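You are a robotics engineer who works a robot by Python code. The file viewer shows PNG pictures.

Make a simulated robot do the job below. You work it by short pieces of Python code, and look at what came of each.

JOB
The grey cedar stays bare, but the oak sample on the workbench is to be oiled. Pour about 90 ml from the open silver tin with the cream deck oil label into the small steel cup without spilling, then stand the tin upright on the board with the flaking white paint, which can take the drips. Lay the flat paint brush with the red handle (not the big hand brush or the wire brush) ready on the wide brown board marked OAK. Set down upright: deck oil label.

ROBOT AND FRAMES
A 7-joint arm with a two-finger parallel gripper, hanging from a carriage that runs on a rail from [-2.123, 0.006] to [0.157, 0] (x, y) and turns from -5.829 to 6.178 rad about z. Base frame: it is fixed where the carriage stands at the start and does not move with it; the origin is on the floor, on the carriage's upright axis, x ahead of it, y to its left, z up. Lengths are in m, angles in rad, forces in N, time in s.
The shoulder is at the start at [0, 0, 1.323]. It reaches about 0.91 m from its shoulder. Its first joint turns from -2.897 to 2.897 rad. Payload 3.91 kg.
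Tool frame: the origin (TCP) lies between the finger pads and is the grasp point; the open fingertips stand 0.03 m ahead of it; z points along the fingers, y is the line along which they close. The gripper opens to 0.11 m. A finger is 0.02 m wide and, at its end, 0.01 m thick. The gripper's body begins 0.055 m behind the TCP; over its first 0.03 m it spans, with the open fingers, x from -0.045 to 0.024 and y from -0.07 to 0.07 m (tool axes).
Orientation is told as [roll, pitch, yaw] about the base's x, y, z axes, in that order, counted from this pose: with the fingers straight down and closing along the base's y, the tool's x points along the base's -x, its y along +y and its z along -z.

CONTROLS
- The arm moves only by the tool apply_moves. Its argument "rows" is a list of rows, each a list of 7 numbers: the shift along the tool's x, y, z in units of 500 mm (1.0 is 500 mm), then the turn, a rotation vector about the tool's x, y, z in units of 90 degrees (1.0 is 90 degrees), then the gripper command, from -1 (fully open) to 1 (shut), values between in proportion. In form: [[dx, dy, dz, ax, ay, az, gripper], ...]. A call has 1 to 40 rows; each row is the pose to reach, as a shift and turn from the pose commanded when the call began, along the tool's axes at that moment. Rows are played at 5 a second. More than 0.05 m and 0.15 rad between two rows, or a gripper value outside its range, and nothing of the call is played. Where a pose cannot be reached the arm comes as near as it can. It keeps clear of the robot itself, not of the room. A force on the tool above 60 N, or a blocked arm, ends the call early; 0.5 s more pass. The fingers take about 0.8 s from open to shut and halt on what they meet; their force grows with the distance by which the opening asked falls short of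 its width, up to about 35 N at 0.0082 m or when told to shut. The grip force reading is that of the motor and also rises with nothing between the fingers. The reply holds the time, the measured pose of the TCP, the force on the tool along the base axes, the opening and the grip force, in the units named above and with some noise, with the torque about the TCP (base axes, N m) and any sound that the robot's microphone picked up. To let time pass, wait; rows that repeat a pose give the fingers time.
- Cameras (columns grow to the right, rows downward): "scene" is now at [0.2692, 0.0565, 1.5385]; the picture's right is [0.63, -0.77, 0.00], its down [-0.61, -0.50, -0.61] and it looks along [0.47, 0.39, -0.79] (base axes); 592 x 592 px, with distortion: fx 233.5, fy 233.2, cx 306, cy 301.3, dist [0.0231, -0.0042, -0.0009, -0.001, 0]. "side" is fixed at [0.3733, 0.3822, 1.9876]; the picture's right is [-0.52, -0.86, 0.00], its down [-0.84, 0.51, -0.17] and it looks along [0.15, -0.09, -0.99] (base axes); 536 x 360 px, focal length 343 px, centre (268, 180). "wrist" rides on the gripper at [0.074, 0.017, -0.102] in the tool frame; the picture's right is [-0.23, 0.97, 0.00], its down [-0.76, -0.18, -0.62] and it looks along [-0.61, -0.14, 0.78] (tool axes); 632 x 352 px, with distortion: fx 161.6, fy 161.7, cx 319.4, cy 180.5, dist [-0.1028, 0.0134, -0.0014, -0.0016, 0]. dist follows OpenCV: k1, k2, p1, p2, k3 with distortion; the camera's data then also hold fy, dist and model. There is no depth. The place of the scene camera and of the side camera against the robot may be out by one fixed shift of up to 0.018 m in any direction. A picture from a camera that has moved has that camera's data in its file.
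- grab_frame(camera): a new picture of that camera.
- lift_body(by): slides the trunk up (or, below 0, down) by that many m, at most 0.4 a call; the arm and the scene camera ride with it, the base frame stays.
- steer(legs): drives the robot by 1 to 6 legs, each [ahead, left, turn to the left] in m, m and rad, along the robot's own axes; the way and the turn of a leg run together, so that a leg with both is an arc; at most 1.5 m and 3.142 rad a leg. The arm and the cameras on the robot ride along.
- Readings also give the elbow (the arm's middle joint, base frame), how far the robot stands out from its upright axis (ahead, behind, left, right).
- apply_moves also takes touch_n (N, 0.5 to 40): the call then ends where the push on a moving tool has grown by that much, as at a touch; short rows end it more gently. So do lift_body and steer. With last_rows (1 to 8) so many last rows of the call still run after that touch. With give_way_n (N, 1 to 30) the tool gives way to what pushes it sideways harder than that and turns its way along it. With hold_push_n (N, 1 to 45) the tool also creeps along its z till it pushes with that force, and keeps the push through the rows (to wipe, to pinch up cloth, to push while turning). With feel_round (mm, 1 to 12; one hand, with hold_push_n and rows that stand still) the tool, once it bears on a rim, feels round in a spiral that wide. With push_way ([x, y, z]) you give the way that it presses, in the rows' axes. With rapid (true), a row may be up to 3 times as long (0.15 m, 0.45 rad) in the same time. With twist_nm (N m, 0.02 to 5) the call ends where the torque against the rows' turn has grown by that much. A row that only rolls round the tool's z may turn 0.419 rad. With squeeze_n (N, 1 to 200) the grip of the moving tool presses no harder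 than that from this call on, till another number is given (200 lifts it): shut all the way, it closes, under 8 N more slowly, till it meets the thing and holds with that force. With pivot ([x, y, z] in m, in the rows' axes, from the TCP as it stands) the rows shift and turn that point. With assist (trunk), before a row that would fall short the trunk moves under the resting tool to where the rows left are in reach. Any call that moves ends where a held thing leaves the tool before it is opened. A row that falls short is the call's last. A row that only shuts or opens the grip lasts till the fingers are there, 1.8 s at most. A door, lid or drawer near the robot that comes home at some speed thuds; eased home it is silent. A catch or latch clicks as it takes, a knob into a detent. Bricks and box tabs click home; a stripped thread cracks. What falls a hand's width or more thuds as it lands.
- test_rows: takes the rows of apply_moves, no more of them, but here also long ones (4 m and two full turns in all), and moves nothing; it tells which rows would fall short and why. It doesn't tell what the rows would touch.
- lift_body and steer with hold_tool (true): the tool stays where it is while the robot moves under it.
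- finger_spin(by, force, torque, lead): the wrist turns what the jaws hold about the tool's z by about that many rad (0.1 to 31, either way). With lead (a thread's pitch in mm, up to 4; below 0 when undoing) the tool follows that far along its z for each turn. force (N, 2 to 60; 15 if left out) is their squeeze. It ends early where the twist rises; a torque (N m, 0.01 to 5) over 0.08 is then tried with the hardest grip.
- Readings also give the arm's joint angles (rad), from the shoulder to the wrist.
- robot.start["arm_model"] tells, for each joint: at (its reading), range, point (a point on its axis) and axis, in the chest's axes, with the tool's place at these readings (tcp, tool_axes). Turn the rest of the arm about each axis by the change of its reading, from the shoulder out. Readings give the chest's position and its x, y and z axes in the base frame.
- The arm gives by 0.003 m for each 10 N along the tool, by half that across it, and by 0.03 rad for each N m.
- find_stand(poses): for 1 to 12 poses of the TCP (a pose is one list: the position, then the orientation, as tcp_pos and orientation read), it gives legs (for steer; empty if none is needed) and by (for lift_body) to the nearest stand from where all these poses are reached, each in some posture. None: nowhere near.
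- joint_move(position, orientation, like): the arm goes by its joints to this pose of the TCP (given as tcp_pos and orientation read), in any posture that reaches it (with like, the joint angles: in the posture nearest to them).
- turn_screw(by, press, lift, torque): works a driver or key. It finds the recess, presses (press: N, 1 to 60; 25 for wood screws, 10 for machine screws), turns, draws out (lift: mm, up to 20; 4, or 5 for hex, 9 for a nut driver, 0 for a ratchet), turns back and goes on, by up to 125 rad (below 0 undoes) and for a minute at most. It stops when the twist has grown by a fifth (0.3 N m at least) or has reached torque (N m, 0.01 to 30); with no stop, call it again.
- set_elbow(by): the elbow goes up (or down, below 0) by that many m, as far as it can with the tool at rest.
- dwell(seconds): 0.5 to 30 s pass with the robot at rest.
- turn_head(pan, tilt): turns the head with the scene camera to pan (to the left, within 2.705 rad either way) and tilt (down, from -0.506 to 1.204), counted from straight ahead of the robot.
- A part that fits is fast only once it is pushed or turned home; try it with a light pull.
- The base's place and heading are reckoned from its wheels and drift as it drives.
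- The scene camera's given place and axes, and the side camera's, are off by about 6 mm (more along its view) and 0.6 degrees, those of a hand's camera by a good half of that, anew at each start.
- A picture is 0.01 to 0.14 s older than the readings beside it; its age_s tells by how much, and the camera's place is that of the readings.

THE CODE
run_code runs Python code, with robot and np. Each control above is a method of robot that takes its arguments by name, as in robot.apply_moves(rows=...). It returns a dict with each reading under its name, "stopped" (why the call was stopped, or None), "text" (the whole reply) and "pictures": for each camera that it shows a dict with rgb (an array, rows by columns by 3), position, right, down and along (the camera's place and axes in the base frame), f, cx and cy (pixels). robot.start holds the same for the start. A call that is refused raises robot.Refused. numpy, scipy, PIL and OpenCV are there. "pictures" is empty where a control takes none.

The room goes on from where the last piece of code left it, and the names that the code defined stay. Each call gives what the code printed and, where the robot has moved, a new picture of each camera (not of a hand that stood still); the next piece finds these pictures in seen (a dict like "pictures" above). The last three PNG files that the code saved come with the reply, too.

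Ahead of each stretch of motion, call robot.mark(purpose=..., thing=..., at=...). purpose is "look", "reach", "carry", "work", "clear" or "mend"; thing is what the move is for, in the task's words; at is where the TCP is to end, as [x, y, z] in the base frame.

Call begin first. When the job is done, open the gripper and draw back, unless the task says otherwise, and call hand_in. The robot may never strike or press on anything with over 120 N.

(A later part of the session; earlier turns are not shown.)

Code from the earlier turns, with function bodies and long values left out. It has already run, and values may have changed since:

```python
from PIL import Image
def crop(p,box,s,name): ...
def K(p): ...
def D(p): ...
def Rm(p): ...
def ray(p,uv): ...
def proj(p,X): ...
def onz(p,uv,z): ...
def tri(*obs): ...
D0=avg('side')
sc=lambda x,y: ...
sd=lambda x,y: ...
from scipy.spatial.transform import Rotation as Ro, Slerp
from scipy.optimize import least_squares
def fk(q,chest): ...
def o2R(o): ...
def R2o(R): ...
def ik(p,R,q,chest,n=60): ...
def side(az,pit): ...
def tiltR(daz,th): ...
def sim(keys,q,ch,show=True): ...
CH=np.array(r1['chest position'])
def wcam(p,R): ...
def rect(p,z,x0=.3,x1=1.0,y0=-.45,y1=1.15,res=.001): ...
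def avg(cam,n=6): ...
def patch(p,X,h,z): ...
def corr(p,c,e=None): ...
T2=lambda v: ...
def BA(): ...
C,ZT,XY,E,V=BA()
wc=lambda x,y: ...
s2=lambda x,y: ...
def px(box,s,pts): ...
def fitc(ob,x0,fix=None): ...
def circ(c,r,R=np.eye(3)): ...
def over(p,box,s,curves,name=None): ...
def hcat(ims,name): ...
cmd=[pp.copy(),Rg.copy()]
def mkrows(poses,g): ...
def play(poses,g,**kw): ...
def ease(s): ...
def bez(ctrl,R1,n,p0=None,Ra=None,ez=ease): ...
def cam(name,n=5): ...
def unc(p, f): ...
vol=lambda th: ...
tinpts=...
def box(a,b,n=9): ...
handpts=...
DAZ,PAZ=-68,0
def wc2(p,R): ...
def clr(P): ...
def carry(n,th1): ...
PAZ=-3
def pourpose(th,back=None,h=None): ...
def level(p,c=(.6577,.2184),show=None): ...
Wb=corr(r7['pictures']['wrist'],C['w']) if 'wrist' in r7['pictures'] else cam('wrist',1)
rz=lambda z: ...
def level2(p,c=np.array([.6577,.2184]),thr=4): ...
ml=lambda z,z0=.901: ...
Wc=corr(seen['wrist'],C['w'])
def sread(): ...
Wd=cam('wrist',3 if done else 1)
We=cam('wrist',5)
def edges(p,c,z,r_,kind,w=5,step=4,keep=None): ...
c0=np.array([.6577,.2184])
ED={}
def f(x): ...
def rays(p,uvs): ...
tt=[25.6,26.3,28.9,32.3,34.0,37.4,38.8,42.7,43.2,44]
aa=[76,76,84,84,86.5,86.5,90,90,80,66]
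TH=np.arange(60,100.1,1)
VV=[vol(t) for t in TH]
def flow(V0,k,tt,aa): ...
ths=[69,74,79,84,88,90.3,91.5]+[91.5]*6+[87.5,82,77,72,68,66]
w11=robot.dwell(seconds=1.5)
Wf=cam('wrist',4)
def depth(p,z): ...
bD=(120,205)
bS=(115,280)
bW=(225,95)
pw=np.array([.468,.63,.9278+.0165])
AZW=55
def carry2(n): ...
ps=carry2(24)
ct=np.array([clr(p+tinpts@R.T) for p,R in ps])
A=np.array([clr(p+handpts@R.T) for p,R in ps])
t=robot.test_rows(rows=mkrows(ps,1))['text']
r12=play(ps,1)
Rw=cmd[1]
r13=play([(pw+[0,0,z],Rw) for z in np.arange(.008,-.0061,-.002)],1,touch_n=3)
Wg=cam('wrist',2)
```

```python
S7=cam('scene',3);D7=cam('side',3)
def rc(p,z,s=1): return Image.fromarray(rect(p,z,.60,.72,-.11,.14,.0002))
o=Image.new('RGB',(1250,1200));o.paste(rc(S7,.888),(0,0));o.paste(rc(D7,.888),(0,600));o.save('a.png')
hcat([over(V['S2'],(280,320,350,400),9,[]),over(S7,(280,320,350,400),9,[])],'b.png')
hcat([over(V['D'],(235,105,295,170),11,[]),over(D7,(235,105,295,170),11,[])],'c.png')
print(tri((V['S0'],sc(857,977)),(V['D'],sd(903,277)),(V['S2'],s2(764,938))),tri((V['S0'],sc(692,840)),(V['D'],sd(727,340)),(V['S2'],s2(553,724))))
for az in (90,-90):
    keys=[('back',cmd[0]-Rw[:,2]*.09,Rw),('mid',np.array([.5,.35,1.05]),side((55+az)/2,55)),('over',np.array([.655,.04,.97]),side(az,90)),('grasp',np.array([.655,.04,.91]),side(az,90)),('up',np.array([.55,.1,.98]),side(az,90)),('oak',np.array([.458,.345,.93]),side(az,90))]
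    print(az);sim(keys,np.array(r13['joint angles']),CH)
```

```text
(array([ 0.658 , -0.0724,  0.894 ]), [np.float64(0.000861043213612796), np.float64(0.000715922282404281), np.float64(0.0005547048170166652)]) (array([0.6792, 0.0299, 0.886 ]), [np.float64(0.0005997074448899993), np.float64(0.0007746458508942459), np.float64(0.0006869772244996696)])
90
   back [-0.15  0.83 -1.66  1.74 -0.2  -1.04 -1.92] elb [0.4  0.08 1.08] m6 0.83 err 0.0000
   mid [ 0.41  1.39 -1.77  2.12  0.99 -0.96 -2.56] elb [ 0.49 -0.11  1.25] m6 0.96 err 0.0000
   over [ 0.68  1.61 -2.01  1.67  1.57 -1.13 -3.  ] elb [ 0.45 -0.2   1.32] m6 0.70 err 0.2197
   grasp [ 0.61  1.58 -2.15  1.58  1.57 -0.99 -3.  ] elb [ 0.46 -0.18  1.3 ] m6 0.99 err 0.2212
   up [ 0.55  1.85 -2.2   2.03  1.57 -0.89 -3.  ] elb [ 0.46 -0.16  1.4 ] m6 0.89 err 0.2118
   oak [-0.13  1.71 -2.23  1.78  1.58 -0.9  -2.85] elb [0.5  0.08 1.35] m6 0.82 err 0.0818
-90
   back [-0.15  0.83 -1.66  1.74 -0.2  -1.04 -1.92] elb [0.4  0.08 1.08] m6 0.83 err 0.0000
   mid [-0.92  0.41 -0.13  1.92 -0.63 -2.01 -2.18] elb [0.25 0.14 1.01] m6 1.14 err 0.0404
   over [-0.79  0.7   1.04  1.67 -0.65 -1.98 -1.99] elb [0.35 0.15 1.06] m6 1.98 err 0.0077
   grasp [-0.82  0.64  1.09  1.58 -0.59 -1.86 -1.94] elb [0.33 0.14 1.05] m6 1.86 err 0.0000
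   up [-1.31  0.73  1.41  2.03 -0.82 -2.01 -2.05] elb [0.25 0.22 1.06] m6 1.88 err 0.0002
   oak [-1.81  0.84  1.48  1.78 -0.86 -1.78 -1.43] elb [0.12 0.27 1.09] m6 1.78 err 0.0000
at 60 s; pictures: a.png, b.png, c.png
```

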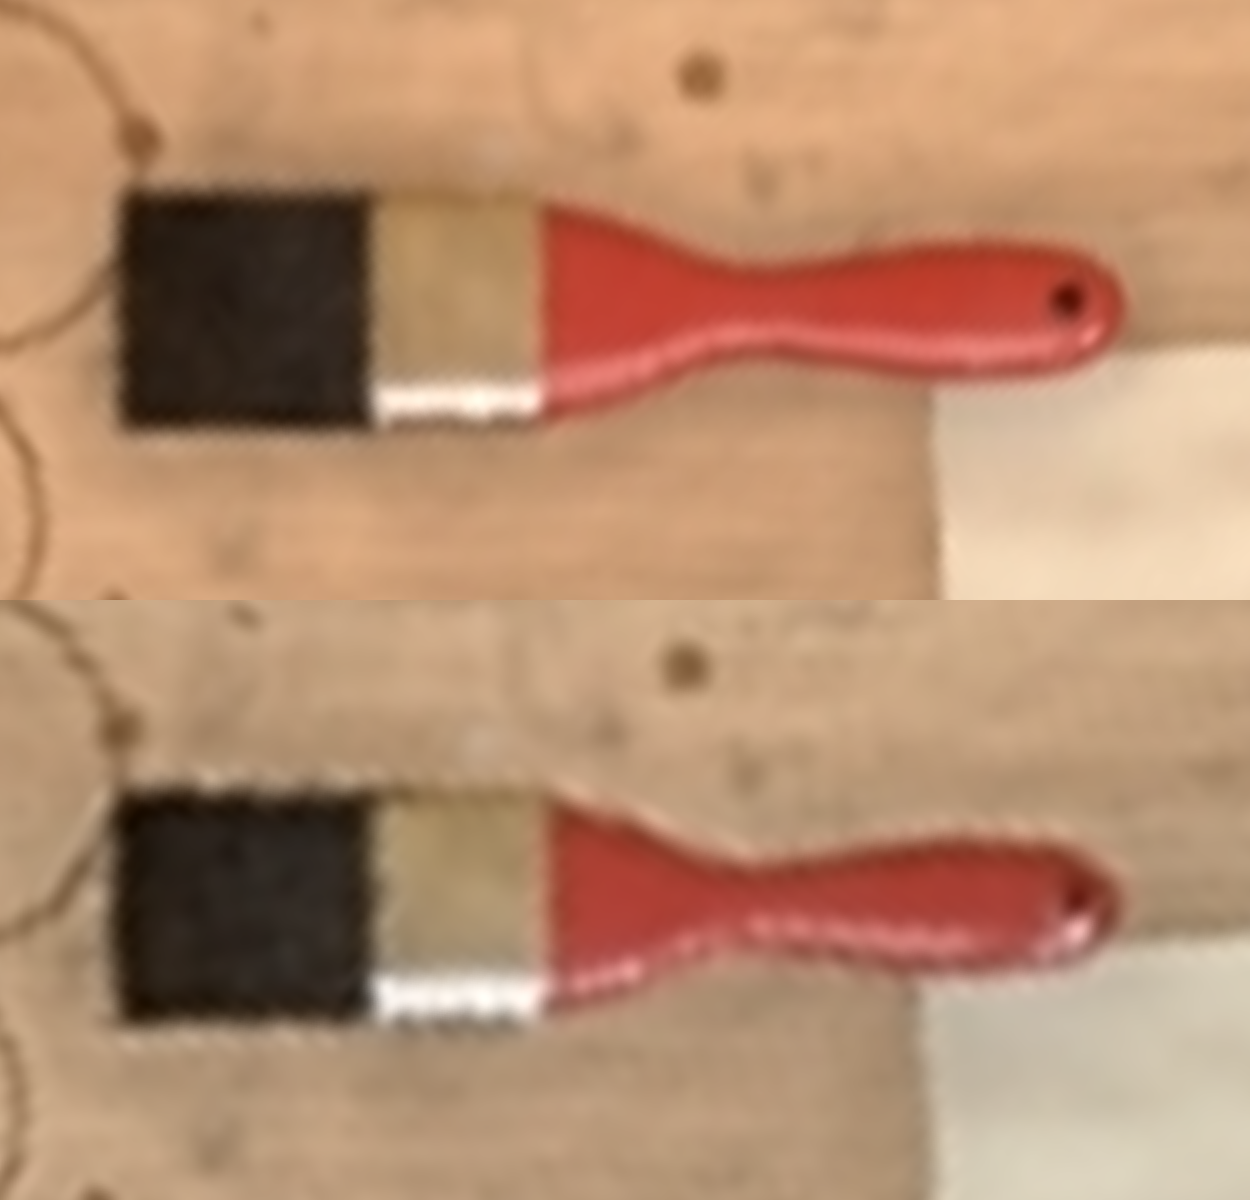

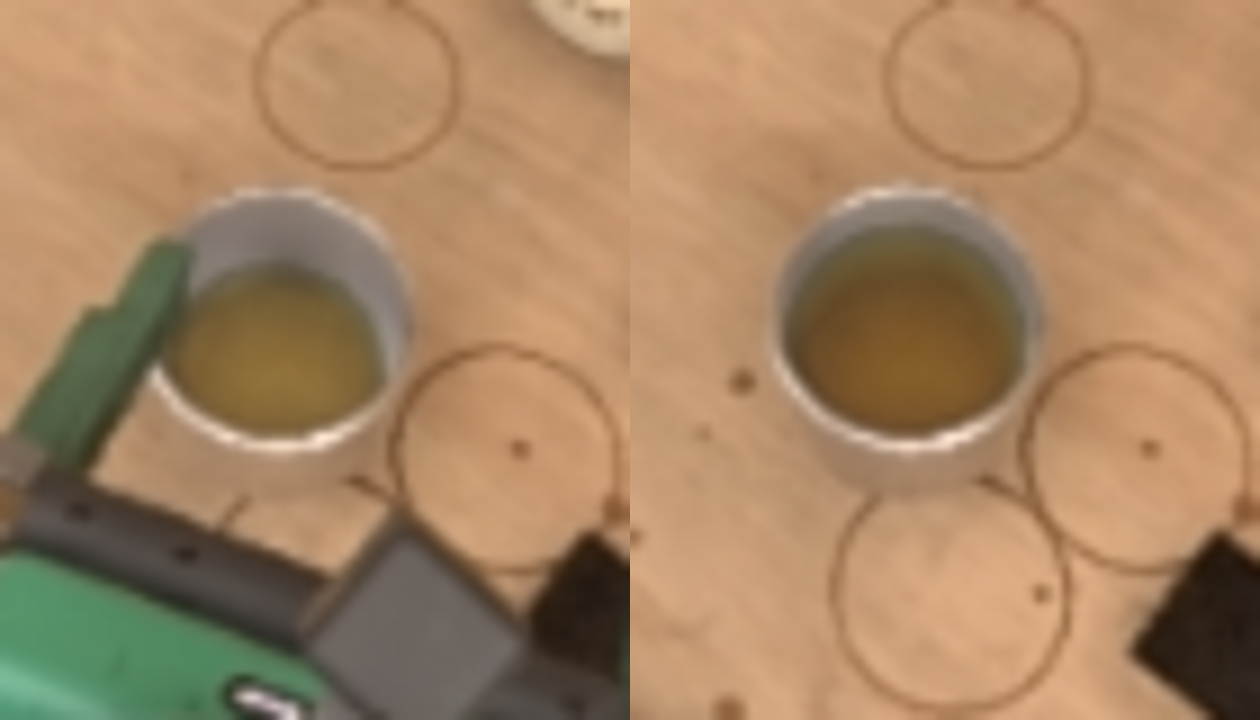

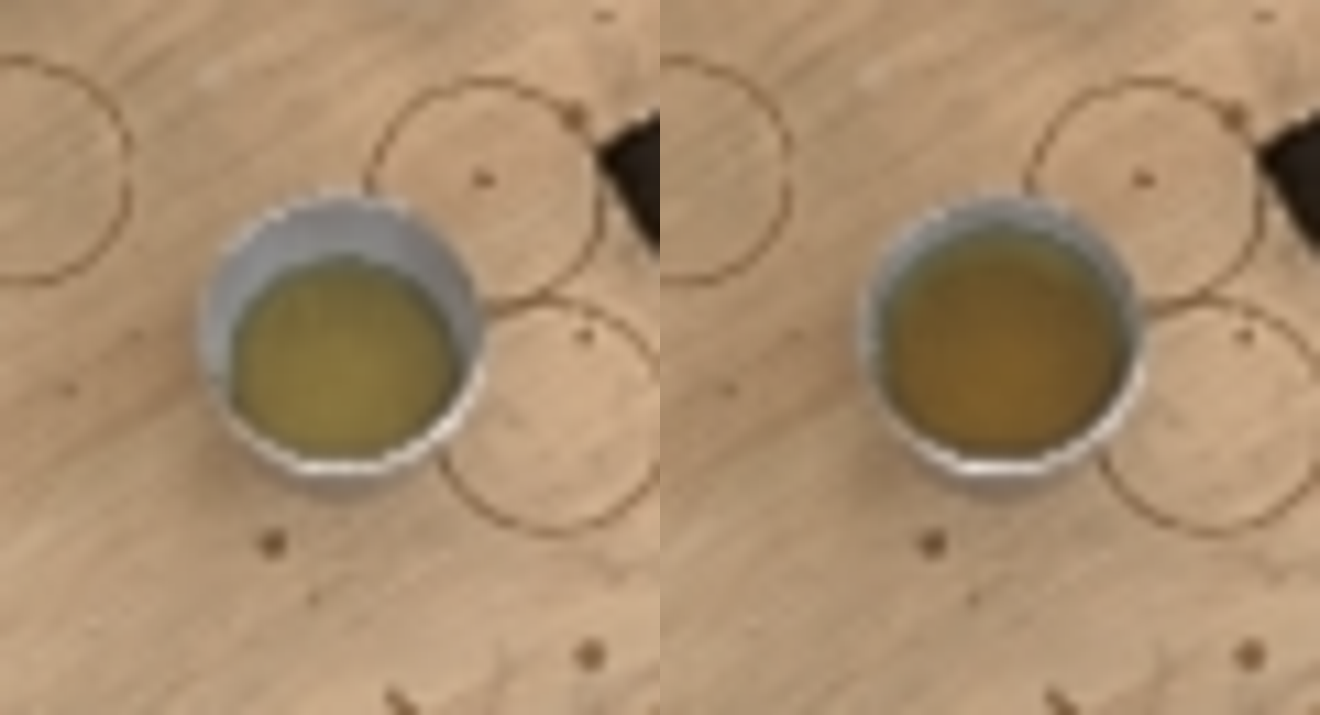

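```python
pb=np.array([.6584,.042,.9105]);TIN2=np.array([.469,.630,.895])
def tobrush(n,pw_=1.0,yw=(.25,1.0),pe=.75):
    p0=cmd[0];z=Rw[:,2];ctrl=np.array([p0,p0-z*.20,[.47,.33,1.10],pb+[-.02,.0,.19],pb+[0,0,.06]]);out=[]
    for s in ease(np.linspace(0,1,n+1)[1:]):
        c=ctrl.copy()
        while len(c)>1:c=c[:-1]*(1-s)+c[1:]*s
        sm=lambda u:(lambda u:.5*u+.5*ease(u))(np.clip(u,0,1))
        out.append((c[0],side(55-145*sm((s-yw[0])/(yw[1]-yw[0])),25+65*sm((s-.1)/(pe-.1)))))
    return out
def retime(path,dp=.04,da=.125,ramp=4):
    path=[tuple(cmd)]+path
    L=np.r_[0,np.cumsum([max(np.linalg.norm(b[0]-a[0])/dp,Ro.from_matrix(a[1].T@b[1]).magnitude()/da)+1e-9 for a,b in zip(path,path[1:])])]
    n=int(np.ceil(L[-1]))+ramp;i=np.arange(n);v=np.minimum(1,np.minimum(i+1,n-i)/(ramp+1));s=np.minimum(np.cumsum(v)/v.sum()*L[-1],L[-1])
    sl=Slerp(L,Ro.from_matrix([R for _,R in path]));PP=np.array([p for p,_ in path])
    return [(np.array([np.interp(t,L,PP[:,k]) for k in range(3)]),sl(t).as_matrix()) for t in s]
openpts=np.vstack([box([-.045,-.07,-.105],[.024,.07,-.055],12),box([-.01,.047,-.055],[.01,.068,.03]),box([-.01,-.068,-.055],[.01,-.047,.03]),box([.058,0,-.13],[.1,.04,-.088])])
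def ctin(P): return np.hypot(np.maximum(np.hypot(*(P[:,:2]-TIN2[:2]).T)-np.interp(P[:,2]-.895,[.087,.112],[.0345,.014]),0),np.maximum(P[:,2]-1.021,0)).min()
for yw,pe in (((.25,1),.75),((.35,1),.6),((.15,1),.5)):
    ps=retime(tobrush(100,yw=yw,pe=pe));q=np.array(r13['joint angles']);print(yw,pe,len(ps))
    for i,(p,R) in enumerate(ps):
        q,e=ik(p,R,q,CH)
        if i%4==3 or i==len(ps)-1: print('  ',p.round(2),q.round(2),fk(q,CH)[2][3].round(2),round(e,3))
    Rb=side(-90,90)
    ex=[('grasp',pb,Rb),('up',np.array([.53,.12,.99]),Rb),('oak',np.array([.458,.345,.93]),Rb),('off',np.array([.458,.345,1.04]),Rb)]
    sim(ex,q,CH)
    print('  tin',min(ctin(p+openpts@R.T) for p,R in ps),np.array([clr(p+openpts@R.T) for p,R in ps]).min(0),robot.test_rows(rows=mkrows(ps+[(a,b) for _,a,b in ex],-.75))['text'])
```

```text
(0.25, 1) 0.75 31
   [0.44 0.57 0.98] [-0.15  0.84 -1.65  1.7  -0.18 -1.   -1.92] [0.41 0.08 1.08] 0.0
   [0.44 0.43 1.04] [ 0.14  0.94 -1.66  2.14  0.27 -1.44 -2.07] [ 0.44 -0.    1.11] 0.0
   [0.48 0.34 1.06] [ 0.21  0.92 -1.48  2.2   0.51 -1.86 -1.92] [ 0.44 -0.02  1.11] 0.0
   [0.52 0.26 1.07] [ 0.34  0.99 -1.39  2.13  0.82 -2.01 -1.62] [ 0.45 -0.06  1.14] 0.0
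   [0.56 0.18 1.07] [ 0.51  1.02 -1.33  2.01  1.03 -2.01 -1.37] [ 0.44 -0.12  1.15] 0.0
   [0.61 0.11 1.05] [ 0.64  0.96 -1.26  1.88  1.03 -2.   -1.17] [ 0.41 -0.15  1.13] 0.0
   [0.65 0.05 1.  ] [ 0.71  0.89 -1.23  1.72  0.9  -1.93 -0.95] [ 0.39 -0.16  1.11] 0.0
   [0.66 0.04 0.97] [ 0.71  0.85 -1.24  1.65  0.84 -1.87 -0.87] [ 0.38 -0.15  1.1 ] 0.0
   grasp [ 0.73  0.79 -1.3   1.56  0.77 -1.75 -0.92] elb [ 0.37 -0.14  1.08] m6 1.75 err 0.0000
   up [ 0.79  0.77 -1.46  2.09  0.87 -2.01 -0.48] elb [ 0.35 -0.15  1.07] m6 1.78 err 0.0000
   oak [ 0.1   0.72 -1.36  1.78  0.74 -1.87 -0.11] elb [0.39 0.01 1.06] m6 1.87 err 0.0000
   off [ 0.05  0.92 -1.27  1.9   1.   -2.01  0.05] elb [0.44 0.02 1.12] m6 1.88 err 0.0000
  tin 0.009951947497749823 [0.0831 0.0516 0.0647 0.1177 0.2029] every row is in reach
(0.35, 1) 0.6 33
   [0.44 0.57 0.98] [-0.15  0.84 -1.65  1.7  -0.18 -0.99 -1.92] [0.41 0.08 1.08] 0.0
   [0.44 0.43 1.04] [ 0.13  1.02 -1.62  2.1   0.51 -1.4  -2.19] [ 0.46 -0.    1.14] 0.0
   [0.48 0.33 1.06] [ 0.23  1.09 -1.47  2.1   0.92 -1.74 -2.11] [ 0.47 -0.04  1.16] 0.0
   [0.52 0.26 1.07] [ 0.34  1.06 -1.36  2.01  1.11 -1.93 -1.89] [ 0.46 -0.07  1.16] 0.0
   [0.56 0.18 1.07] [ 0.49  1.01 -1.29  1.97  1.11 -2.   -1.63] [ 0.44 -0.11  1.14] 0.0
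   [0.6  0.12 1.05] [ 0.62  0.97 -1.26  1.9   1.04 -2.01 -1.37] [ 0.42 -0.14  1.13] 0.0
   [0.64 0.07 1.02] [ 0.69  0.9  -1.22  1.78  0.93 -1.98 -1.1 ] [ 0.4  -0.15  1.11] 0.0
   [0.66 0.04 0.98] [ 0.7   0.83 -1.21  1.66  0.82 -1.9  -0.91] [ 0.38 -0.15  1.09] 0.0
   [0.66 0.04 0.97] [ 0.7   0.82 -1.21  1.65  0.81 -1.89 -0.89] [ 0.38 -0.15  1.09] 0.0
   grasp [ 0.72  0.76 -1.27  1.56  0.74 -1.77 -0.94] elb [ 0.37 -0.14  1.07] m6 1.77 err 0.0000
   up [ 0.79  0.77 -1.46  2.09  0.87 -2.01 -0.48] elb [ 0.35 -0.15  1.07] m6 1.80 err 0.0000
   oak [ 0.1   0.72 -1.36  1.78  0.74 -1.87 -0.11] elb [0.39 0.01 1.06] m6 1.87 err 0.0000
   off [ 0.05  0.92 -1.27  1.9   1.   -2.01  0.05] elb [0.44 0.02 1.12] m6 1.88 err 0.0000
  tin 0.009937359344051308 [0.0817 0.0515 0.0647 0.1177 0.1846] every row is in reach
(0.15, 1) 0.5 31
   [0.44 0.57 0.98] [-0.15  0.84 -1.65  1.7  -0.17 -1.   -1.92] [0.41 0.08 1.08] 0.0
   [0.43 0.47 1.02] [-0.05  0.91 -1.54  1.99  0.31 -1.56 -2.03] [0.43 0.05 1.11] 0.0
   [0.46 0.39 1.05] [-0.04  0.89 -1.3   1.98  0.65 -1.94 -1.92] [0.43 0.05 1.11] 0.0
   [0.49 0.31 1.06] [ 0.16  1.   -1.28  1.94  1.06 -2.01 -1.6 ] [ 0.46 -0.01  1.14] 0.0
   [0.54 0.21 1.07] [ 0.42  1.01 -1.29  1.98  1.12 -2.01 -1.32] [ 0.45 -0.09  1.14] 0.0
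   [0.6  0.12 1.05] [ 0.62  0.97 -1.27  1.9   1.05 -2.   -1.11] [ 0.42 -0.14  1.13] 0.0
   [0.65 0.05 1.01] [ 0.71  0.91 -1.25  1.73  0.92 -1.92 -0.93] [ 0.39 -0.16  1.11] 0.0
   [0.66 0.04 0.97] [ 0.72  0.86 -1.26  1.65  0.85 -1.86 -0.86] [ 0.38 -0.16  1.1 ] 0.0
   grasp [ 0.73  0.8  -1.32  1.56  0.78 -1.74 -0.91] elb [ 0.37 -0.15  1.08] m6 1.74 err 0.0000
   up [ 0.79  0.77 -1.46  2.09  0.87 -2.01 -0.48] elb [ 0.35 -0.15  1.07] m6 1.77 err 0.0000
   oak [ 0.1   0.72 -1.36  1.78  0.74 -1.87 -0.11] elb [0.39 0.01 1.06] m6 1.87 err 0.0000
   off [ 0.05  0.92 -1.27  1.9   1.   -2.01  0.05] elb [0.44 0.02 1.12] m6 1.88 err 0.0000
  tin 0.009952966547017952 [0.085  0.0516 0.0647 0.1177 0.1929] every row is in reach
at 60 s; pictures: scene, wrist, side
```

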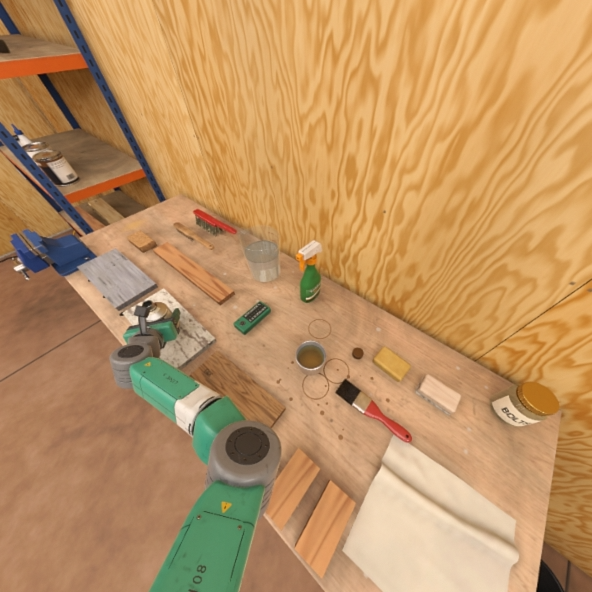

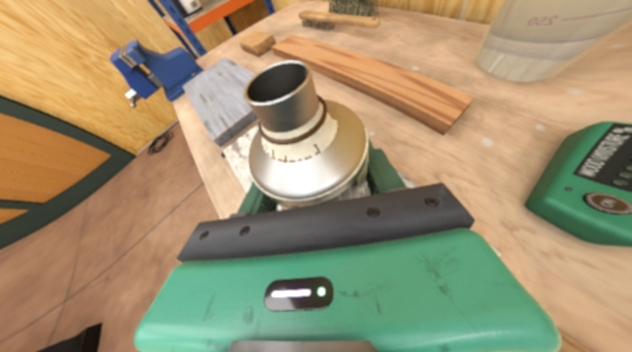

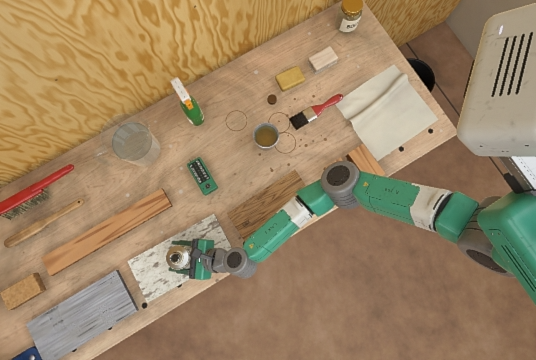

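```python
p0=cmd[0].copy();Rw_=cmd[1].copy();z=Rw[:,2]
robot.mark(purpose='clear',thing='silver tin with the cream deck oil label',at=(p0-z*.085).tolist())
r14=play([(p0,Rw_)]+[(p0-z*d,Rw_) for d in (.003,.015,.038,.065,.085)],-.85)
assert not r14['stopped'] and r14['gripper_width']>.095
def tobrush(n,yw=(.1,1.0),pe=.75):
    p0=cmd[0];ctrl=np.array([p0,p0-z*.09,[.48,.29,1.04],pb+[-.03,.01,.15],pb+[0,0,.05]]);out=[]
    for s in ease(np.linspace(0,1,n+1)[1:]):
        c=ctrl.copy()
        while len(c)>1:c=c[:-1]*(1-s)+c[1:]*s
        sm=lambda u:(lambda u:.5*u+.5*ease(u))(np.clip(u,0,1))
        out.append((c[0],side(55-145*sm((s-yw[0])/(yw[1]-yw[0])),25+65*sm(s/pe))))
    return out
ps=retime(tobrush(100),da=.135)
a=min(ctin(p+openpts@R.T) for p,R in ps);b=np.array([clr(p+openpts@R.T) for p,R in ps]).min(0);t=robot.test_rows(rows=mkrows(ps+[(pb,Rb)],-.75))['text'];print(len(ps),a,b,t)
assert a>.02 and b.min()>.03 and 'every row' in t
robot.mark(purpose='reach',thing='flat paint brush with the red handle',at=pb.tolist())
r15=play(ps,[-.85]*12+[-.4]*(len(ps)-12))
W8=cam('wrist',4);S8=cam('scene',1)
Image.fromarray(rect(W8,.889,.58,.74,-.11,.14,.00025)).save('a.png')
over(W8,(180,20,480,240),4,[np.array([[pb[0]+dx,pb[1]+dy,.888] for dx in (-.023,0,.023) for dy in np.linspace(-.01,.01,7)])],'b.png')
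```

```text
time: 61.9
tcp_pos: [0.4225, 0.5675, 0.9829]
orientation: [0.001, 1.135, -2.184]
contact_force: [-0.3, -0.1, -0.2]
torque: [0.01, 0.03, -0.02]
gripper_width: 0.1024
grip_force: 0.1
joint angles: [-0.173, 0.829, -1.649, 1.714, -0.202, -1.031, -1.908]
elbow: [0.4025, 0.0821, 1.0822]
joints allow a turn about the tool's z of: [5.76, -2.269]
trunk travel left (down, up): [-0.246, 0.334]
robot x, y, heading: [0.152, -0.0015, 0.0]
stands out: [0.339, 0.094, 0.629, 0.094]
chest position: [0.1509, -0.0005, 1.3243]
chest axes: [[1.0, 0.0014, 0.0], [-0.0014, 1.0, 0.0001], [0.0, -0.0001, 1.0]]
head pan, tilt: [0.684, 0.913]
cmd [0.4246 0.5665 0.983 ] [ 0.001  1.135 -2.184] stopped None
26 0.03561518072009297 [0.0554 0.0537 0.0711 0.1305 0.2043] every row is in reach
time: 67.7
tcp_pos: [0.6586, 0.0402, 0.9582]
orientation: [-0.002, 0.002, 1.575]
contact_force: [0.1, -0.3, 0.1]
torque: [0.0, -0.02, 0.01]
gripper_width: 0.078
grip_force: 0.1
joint angles: [0.771, 1.068, -1.518, 1.637, 1.068, -1.649, -0.742]
elbow: [0.4023, -0.1912, 1.1546]
joints allow a turn about the tool's z of: [4.014, -2.269]
trunk travel left (down, up): [-0.246, 0.334]
robot x, y, heading: [0.152, -0.0015, 0.0]
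stands out: [0.563, 0.1, 0.13, 0.274]
chest position: [0.1508, -0.0006, 1.3243]
chest axes: [[1.0, 0.0014, -0.0001], [-0.0014, 1.0, -0.0001], [0.0001, 0.0001, 1.0]]
head pan, tilt: [0.684, 0.913]
cmd [0.6584 0.042  0.9605] [0.     0.     1.5708] stopped None
at 68 s; pictures: scene, wrist, side, a.png, b.png
```

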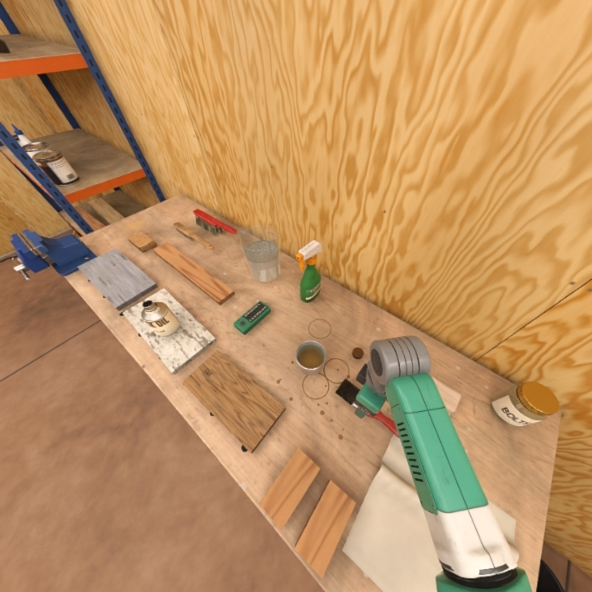

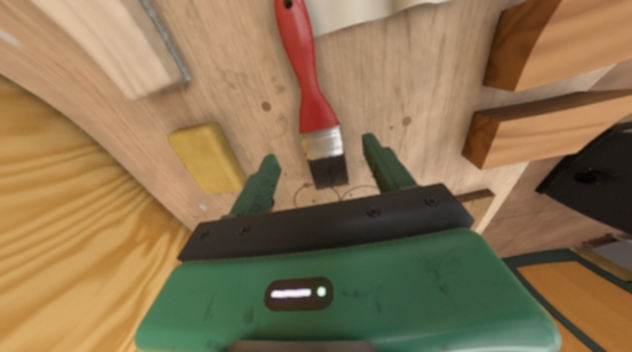

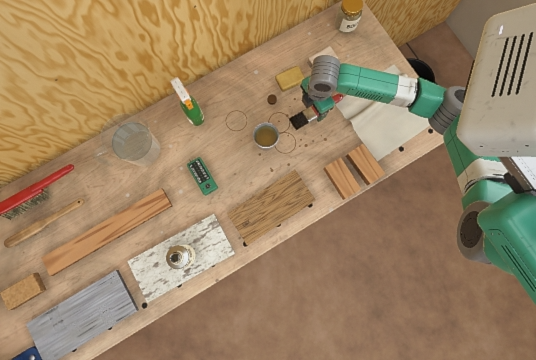

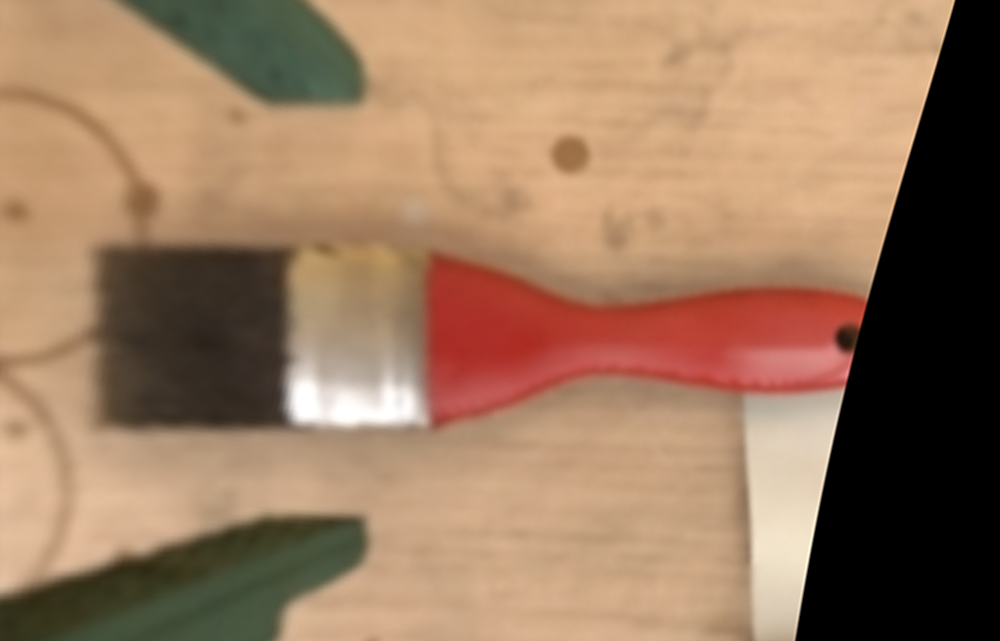

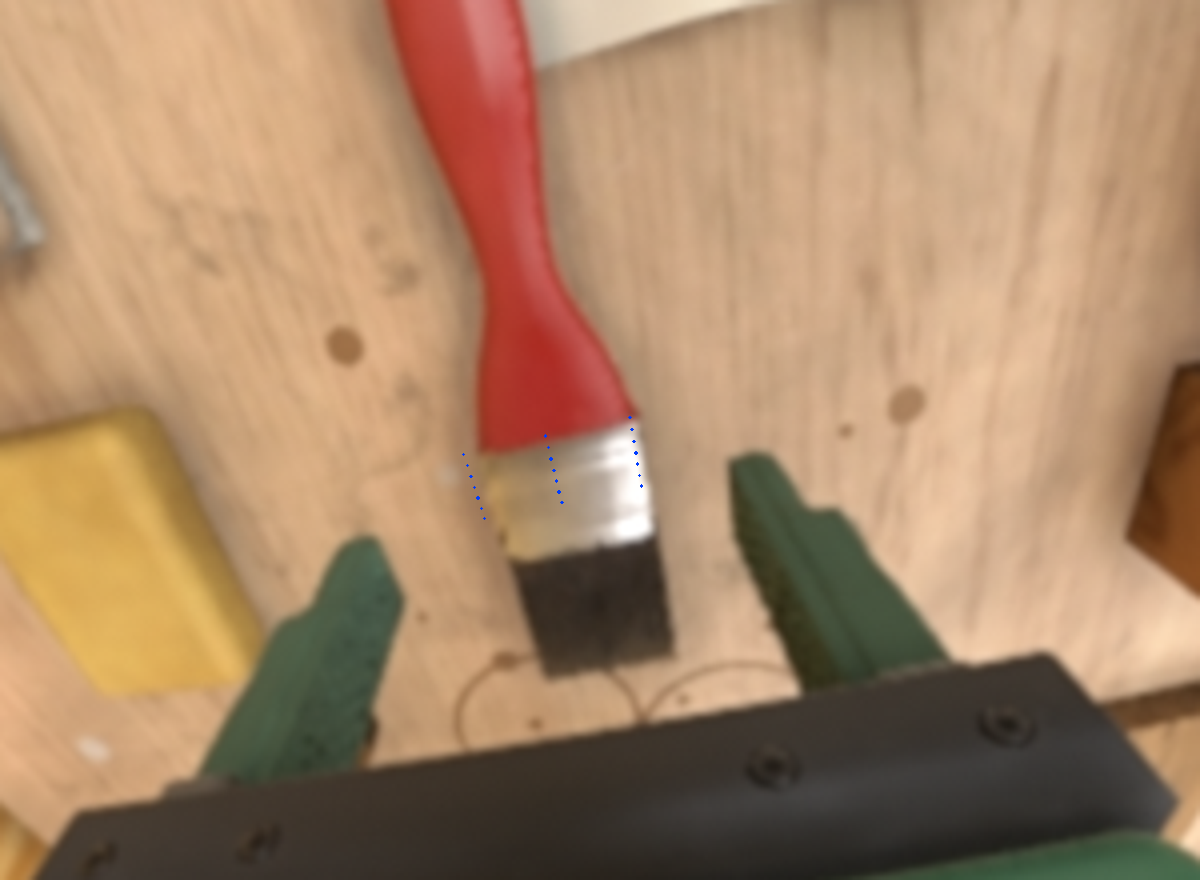

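```python
u7,u6=px((180,20),4,[(344,346),(906,403)])
k=np.linalg.norm(XY[7]-XY[6])/np.linalg.norm(onz(W8,u7,ZT)-onz(W8,u6,ZT));zt=W8['position'][2]-k*(W8['position'][2]-ZT);print('table',zt)
assert abs(zt-ZT)<.004
pb=np.array([.6567,.0445,max(zt,ZT)+.0342])
ps=bez([pb],Rb,6)
robot.mark(purpose='reach',thing='flat paint brush with the red handle',at=pb.tolist())
r16=play(ps+[ps[-1]]*2,[-.4,-.4,-.35,-.3,-.25,-.2,1,1],squeeze_n=22)
```

```text
table 0.8765534002251815
time: 70.6
tcp_pos: [0.6594, 0.0457, 0.9099]
orientation: [-0.001, 0.002, 1.577]
contact_force: [-1.0, 0.7, 3.7]
mean force: [-0.41, -0.21, 3.08]
torque: [-0.01, 0.01, 0.01]
gripper_width: 0.045
grip_force: 20.1
joint angles: [0.761, 1.007, -1.564, 1.567, 1.005, -1.576, -0.771]
elbow: [0.3962, -0.1805, 1.1348]
joints allow a turn about the tool's z of: [4.363, -2.269]
trunk travel left (down, up): [-0.246, 0.334]
robot x, y, heading: [0.152, -0.0015, 0.0]
stands out: [0.562, 0.1, 0.13, 0.263]
chest position: [0.151, -0.0006, 1.3243]
chest axes: [[1.0, 0.0014, 0.0001], [-0.0014, 1.0, 0.0], [-0.0001, 0.0, 1.0]]
head pan, tilt: [0.684, 0.913]
cmd [0.6567 0.0445 0.911 ] [0.     0.     1.5708] stopped None
at 71 s; pictures: scene, wrist, side
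```

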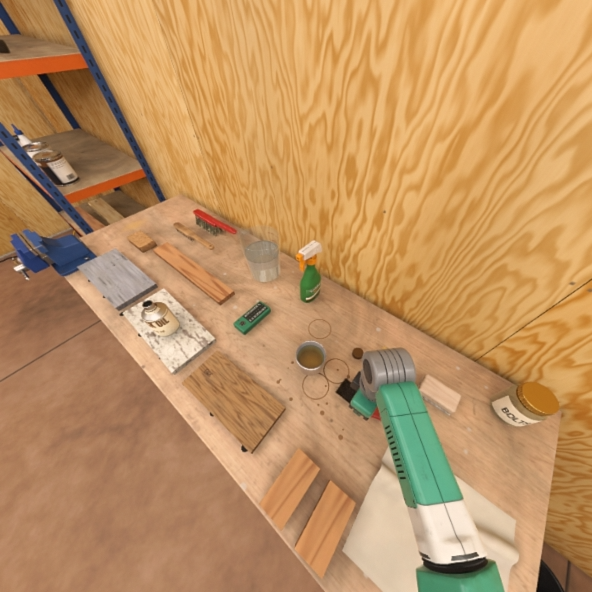

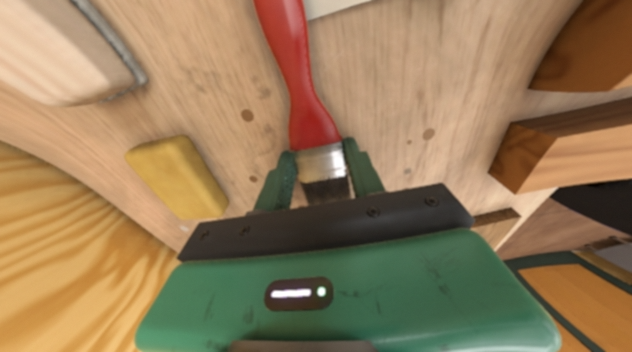

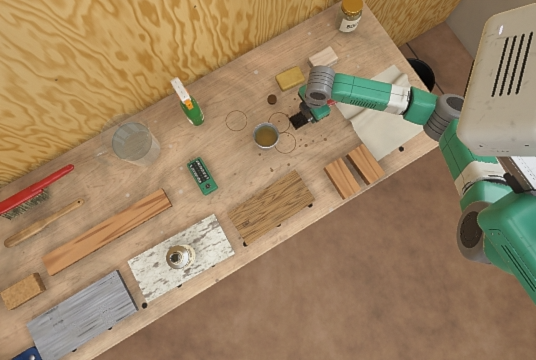

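```python
po=np.array([.459,.348,.929]);Ro_=side(-88.7,90)
brushpts=box([-.073,-.024,.016],[.13,.024,.035],11)
ps=bez([pb+[0,0,.10],[.50,.13,1.0],po+[0,-.01,.075],po+[0,0,.010]],Ro_,19)
A=np.array([clr(p+brushpts@R.T) for p,R in ps]);B=np.array([clr(p+handpts@R.T) for p,R in ps])
blk=min(np.linalg.norm(np.maximum(np.maximum(np.array([.35,-.07,.8])-(p+brushpts@R.T),(p+brushpts@R.T)-np.array([.49,.11,.935])),0),axis=1).min() for p,R in ps)
t=robot.test_rows(rows=mkrows(ps+[(po,Ro_)],1))['text'];step=max(np.linalg.norm(a[0]-b[0]) for a,b in zip(ps,ps[1:]));print(A[:,0].min(),B[:,0].min(),blk,step,t)
assert A[:,0].min()>.025 and B[:,0].min()>.025 and blk>.02 and 'every row' in t
robot.mark(purpose='carry',thing='flat paint brush with the red handle',at=po.tolist())
r17=play(ps,1)
assert not r17['stopped'] and r17['gripper_width']>.04
r18=play([(po+[0,0,z_],Ro_) for z_ in np.arange(.008,-.0061,-.002)],1,touch_n=2.5)
W9=cam('wrist',3);crop(W9,(0,0,632,352),2,'a.png')
```

```text
0.02359568080050505 0.046990163905109884 0.022193230544522602 0.04211416881910453 every row is in reach
Traceback (most recent call last):
  File "code35", line 8, in <module>
    assert A[:,0].min()>.025 and B[:,0].min()>.025 and blk>.02 and 'every row' in t
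           ^^^^^^^^^^^^^^^^^^^^^^^^^^^^^^^^^^^^^^^^^^^^^^^^^^^^^^^^^^^^^^^^^^^^^^^^
AssertionError
at 71 s; pictures: scene, wrist, side
```

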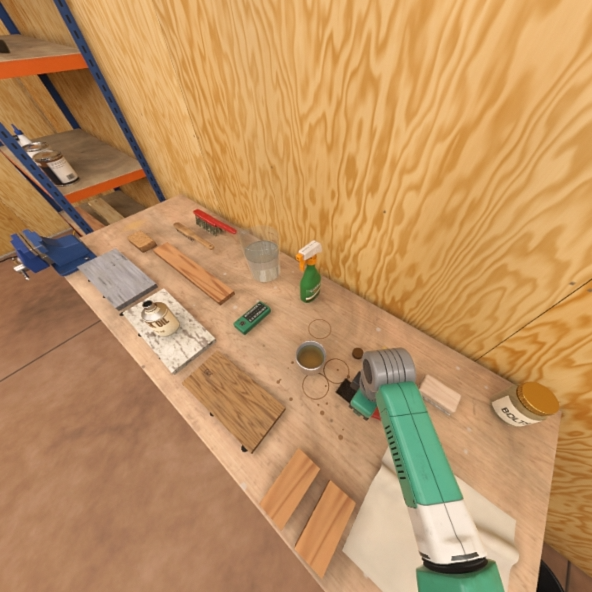

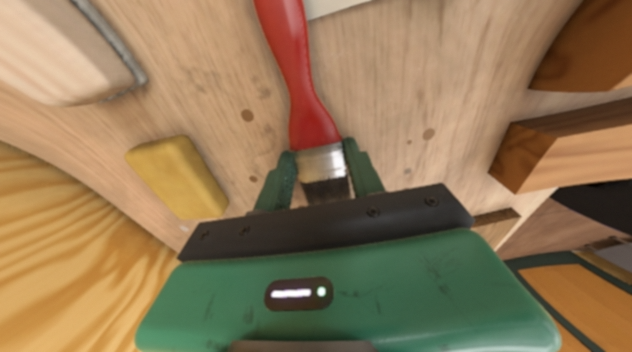

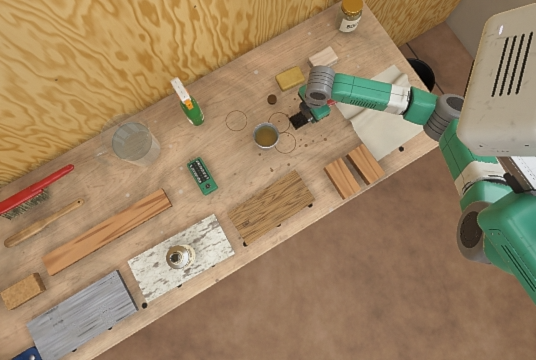

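```python
ps=bez([pb+[0,0,.125],[.50,.12,1.02],po+[0,-.01,.08],po+[0,0,.010]],Ro_,19)
A=np.array([clr(p+brushpts@R.T) for p,R in ps]);B=np.array([clr(p+handpts@R.T) for p,R in ps])
blk=min(np.linalg.norm(np.maximum(np.maximum(np.array([.35,-.07,.8])-(p+brushpts@R.T),(p+brushpts@R.T)-np.array([.49,.11,.935])),0),axis=1).min() for p,R in ps)
t=robot.test_rows(rows=mkrows(ps+[(po,Ro_)],1))['text'];step=max(np.linalg.norm(a[0]-b[0]) for a,b in zip(ps,ps[1:]));print(A[:,0].min(),B[:,0].min(),blk,step,t)
assert A[:,0].min()>.025 and B[:,0].min()>.025 and blk>.02 and 'every row' in t
robot.mark(purpose='carry',thing='flat paint brush with the red handle',at=po.tolist())
r17=play(ps,1)
assert not r17['stopped'] and r17['gripper_width']>.04
r18=play([(po+[0,0,z_],Ro_) for z_ in np.arange(.008,-.0061,-.002)],1,touch_n=2.5)
W9=cam('wrist',3);crop(W9,(0,0,632,352),2,'a.png')
```

```text
0.03525532122183094 0.05880242136840828 0.03079197065018706 0.04212249632257792 every row is in reach
time: 74.4
tcp_pos: [0.4609, 0.3465, 0.9434]
orientation: [0.001, 0.006, 1.6]
contact_force: [0.3, 0.9, -0.3]
torque: [-0.03, 0.01, 0.01]
gripper_width: 0.0272
grip_force: 0.1
joint angles: [0.117, 1.019, -1.595, 1.787, 1.028, -1.669, 0.052]
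elbow: [0.4554, 0.0018, 1.1355]
joints allow a turn about the tool's z of: [3.316, -3.142]
trunk travel left (down, up): [-0.246, 0.334]
robot x, y, heading: [0.152, -0.0015, 0.0]
stands out: [0.392, 0.094, 0.393, 0.094]
chest position: [0.1509, -0.0006, 1.3239]
chest axes: [[1.0, 0.0014, 0.0], [-0.0014, 1.0, 0.0], [0.0, 0.0, 1.0]]
head pan, tilt: [0.684, 0.913]
stopped in row 18: the held thing left the tool; the commanded pose is now the measured one
cmd [0.4609 0.3465 0.9434] [0.001 0.006 1.6  ] stopped stopped in row 18: the held thing left the tool; the commanded pose is now the measured one
Traceback (most recent call last):
  File "code36", line 9, in <module>
    assert not r17['stopped'] and r17['gripper_width']>.04
           ^^^^^^^^^^^^^^^^^^^^^^^^^^^^^^^^^^^^^^^^^^^^^^^
AssertionError
at 74 s; pictures: scene, wrist, side
```

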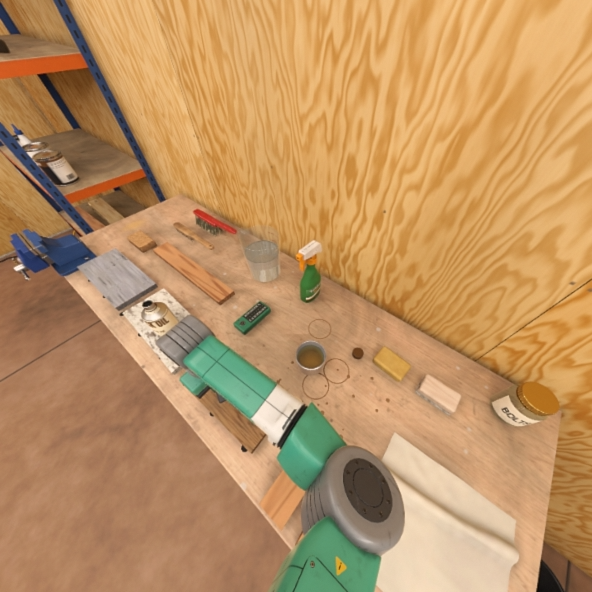

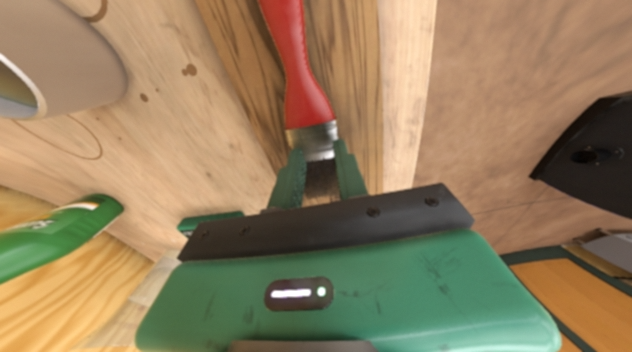

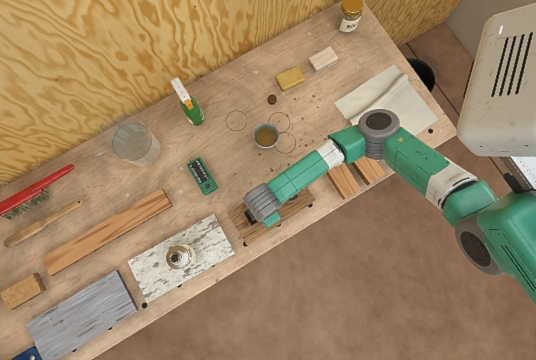

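```python
W9=cam('wrist',3);D9=cam('side',2)
Image.fromarray(rect(W9,.905,.36,.56,.16,.48,.0003)).save('a.png')
Image.fromarray(rect(D9,.900,.36,.56,.16,.48,.0003)).save('b.png')
crop(W9,(170,0,470,220),4,'c.png')
```

```text
at 75 s; pictures: a.png, b.png, c.png
```

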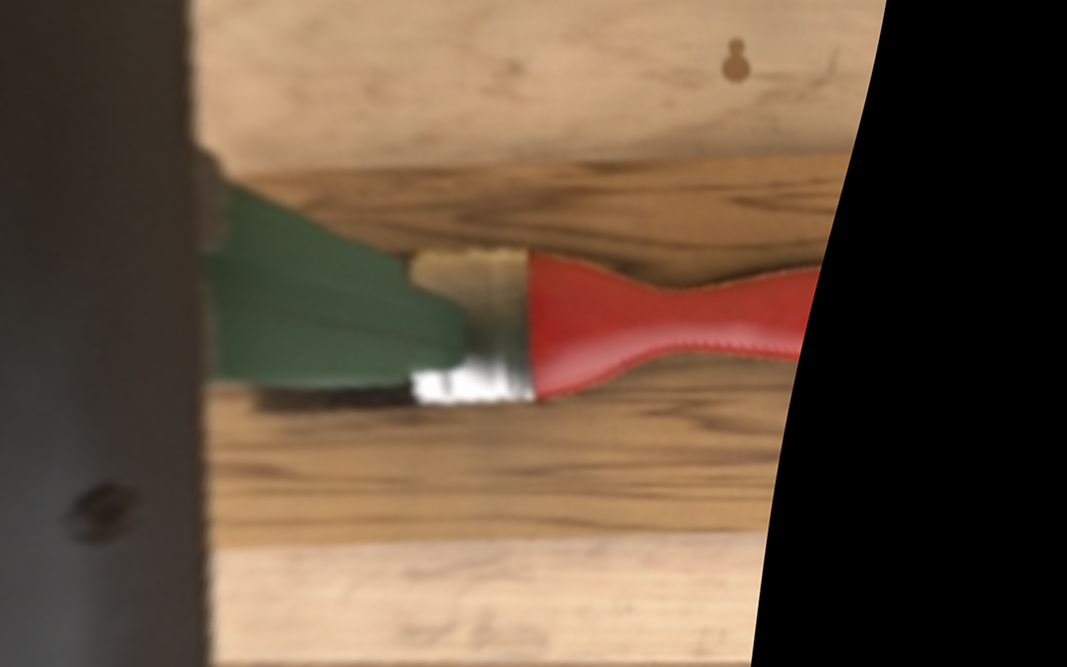

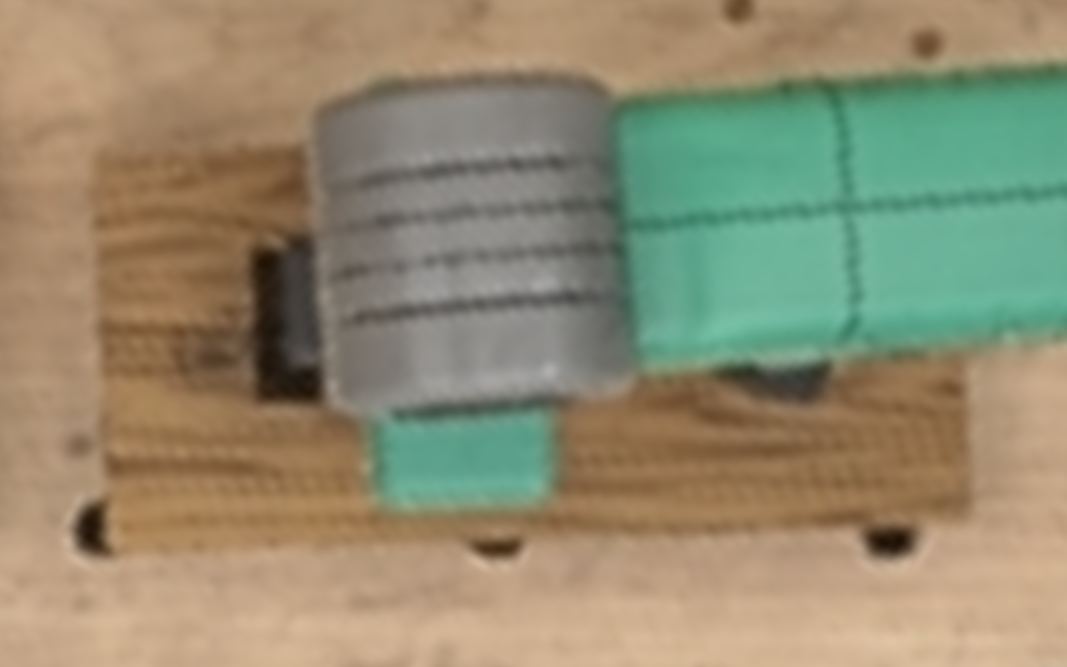

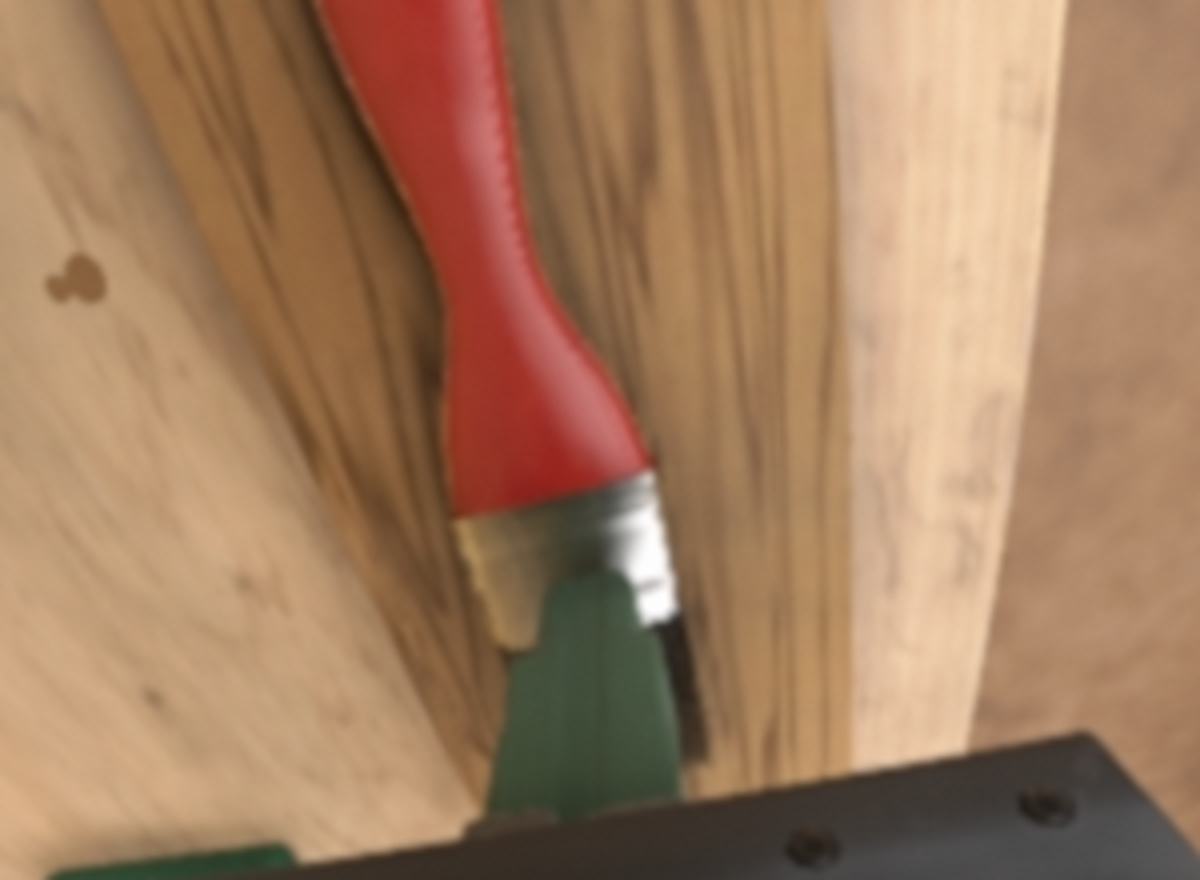

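```python
pe=np.array([.40,.29,1.06])
ps=bez([cmd[0]+[0,0,.08],pe],cmd[1],8)
t=robot.test_rows(rows=mkrows(ps,-1))['text'];print(t);assert 'every row' in t
robot.mark(purpose='clear',thing='flat paint brush with the red handle',at=pe.tolist())
r19=play(ps,[1,1]+[-1]*6)
Sf=cam('scene',2);Df=cam('side',2);Wz=cam('wrist',3)
Image.fromarray(rect(Wz,.9,.36,.56,.16,.48,.0003)).save('a.png')
crop(Df,(0,0,536,360),2,'b.png')
d=np.abs(Df['rgb'].astype(int)-D0['rgb']).max(2);Image.fromarray(np.clip(d*4,0,255).astype(np.uint8)).resize((1072,720)).save('c.png')
```

```text
every row is in reach
time: 77.5
tcp_pos: [0.3998, 0.2901, 1.0615]
orientation: [0.0, 0.006, 1.599]
contact_force: [-0.3, 0.1, -0.8]
torque: [-0.01, -0.01, 0.01]
gripper_width: 0.1099
grip_force: 0.1
joint angles: [0.223, 1.279, -1.581, 2.192, 1.328, -1.735, 0.353]
elbow: [0.4936, -0.0379, 1.2238]
joints allow a turn about the tool's z of: [2.618, -3.316]
trunk travel left (down, up): [-0.246, 0.334]
robot x, y, heading: [0.152, -0.0015, 0.0]
stands out: [0.416, 0.094, 0.342, 0.107]
chest position: [0.1509, -0.0005, 1.3239]
chest axes: [[1.0, 0.0014, 0.0], [-0.0014, 1.0, 0.0001], [0.0, -0.0001, 1.0]]
head pan, tilt: [0.684, 0.913]
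cmd [0.4  0.29 1.06] [0.001 0.006 1.6  ] stopped None
at 77 s; pictures: scene, wrist, side, a.png, b.png, c.png
```

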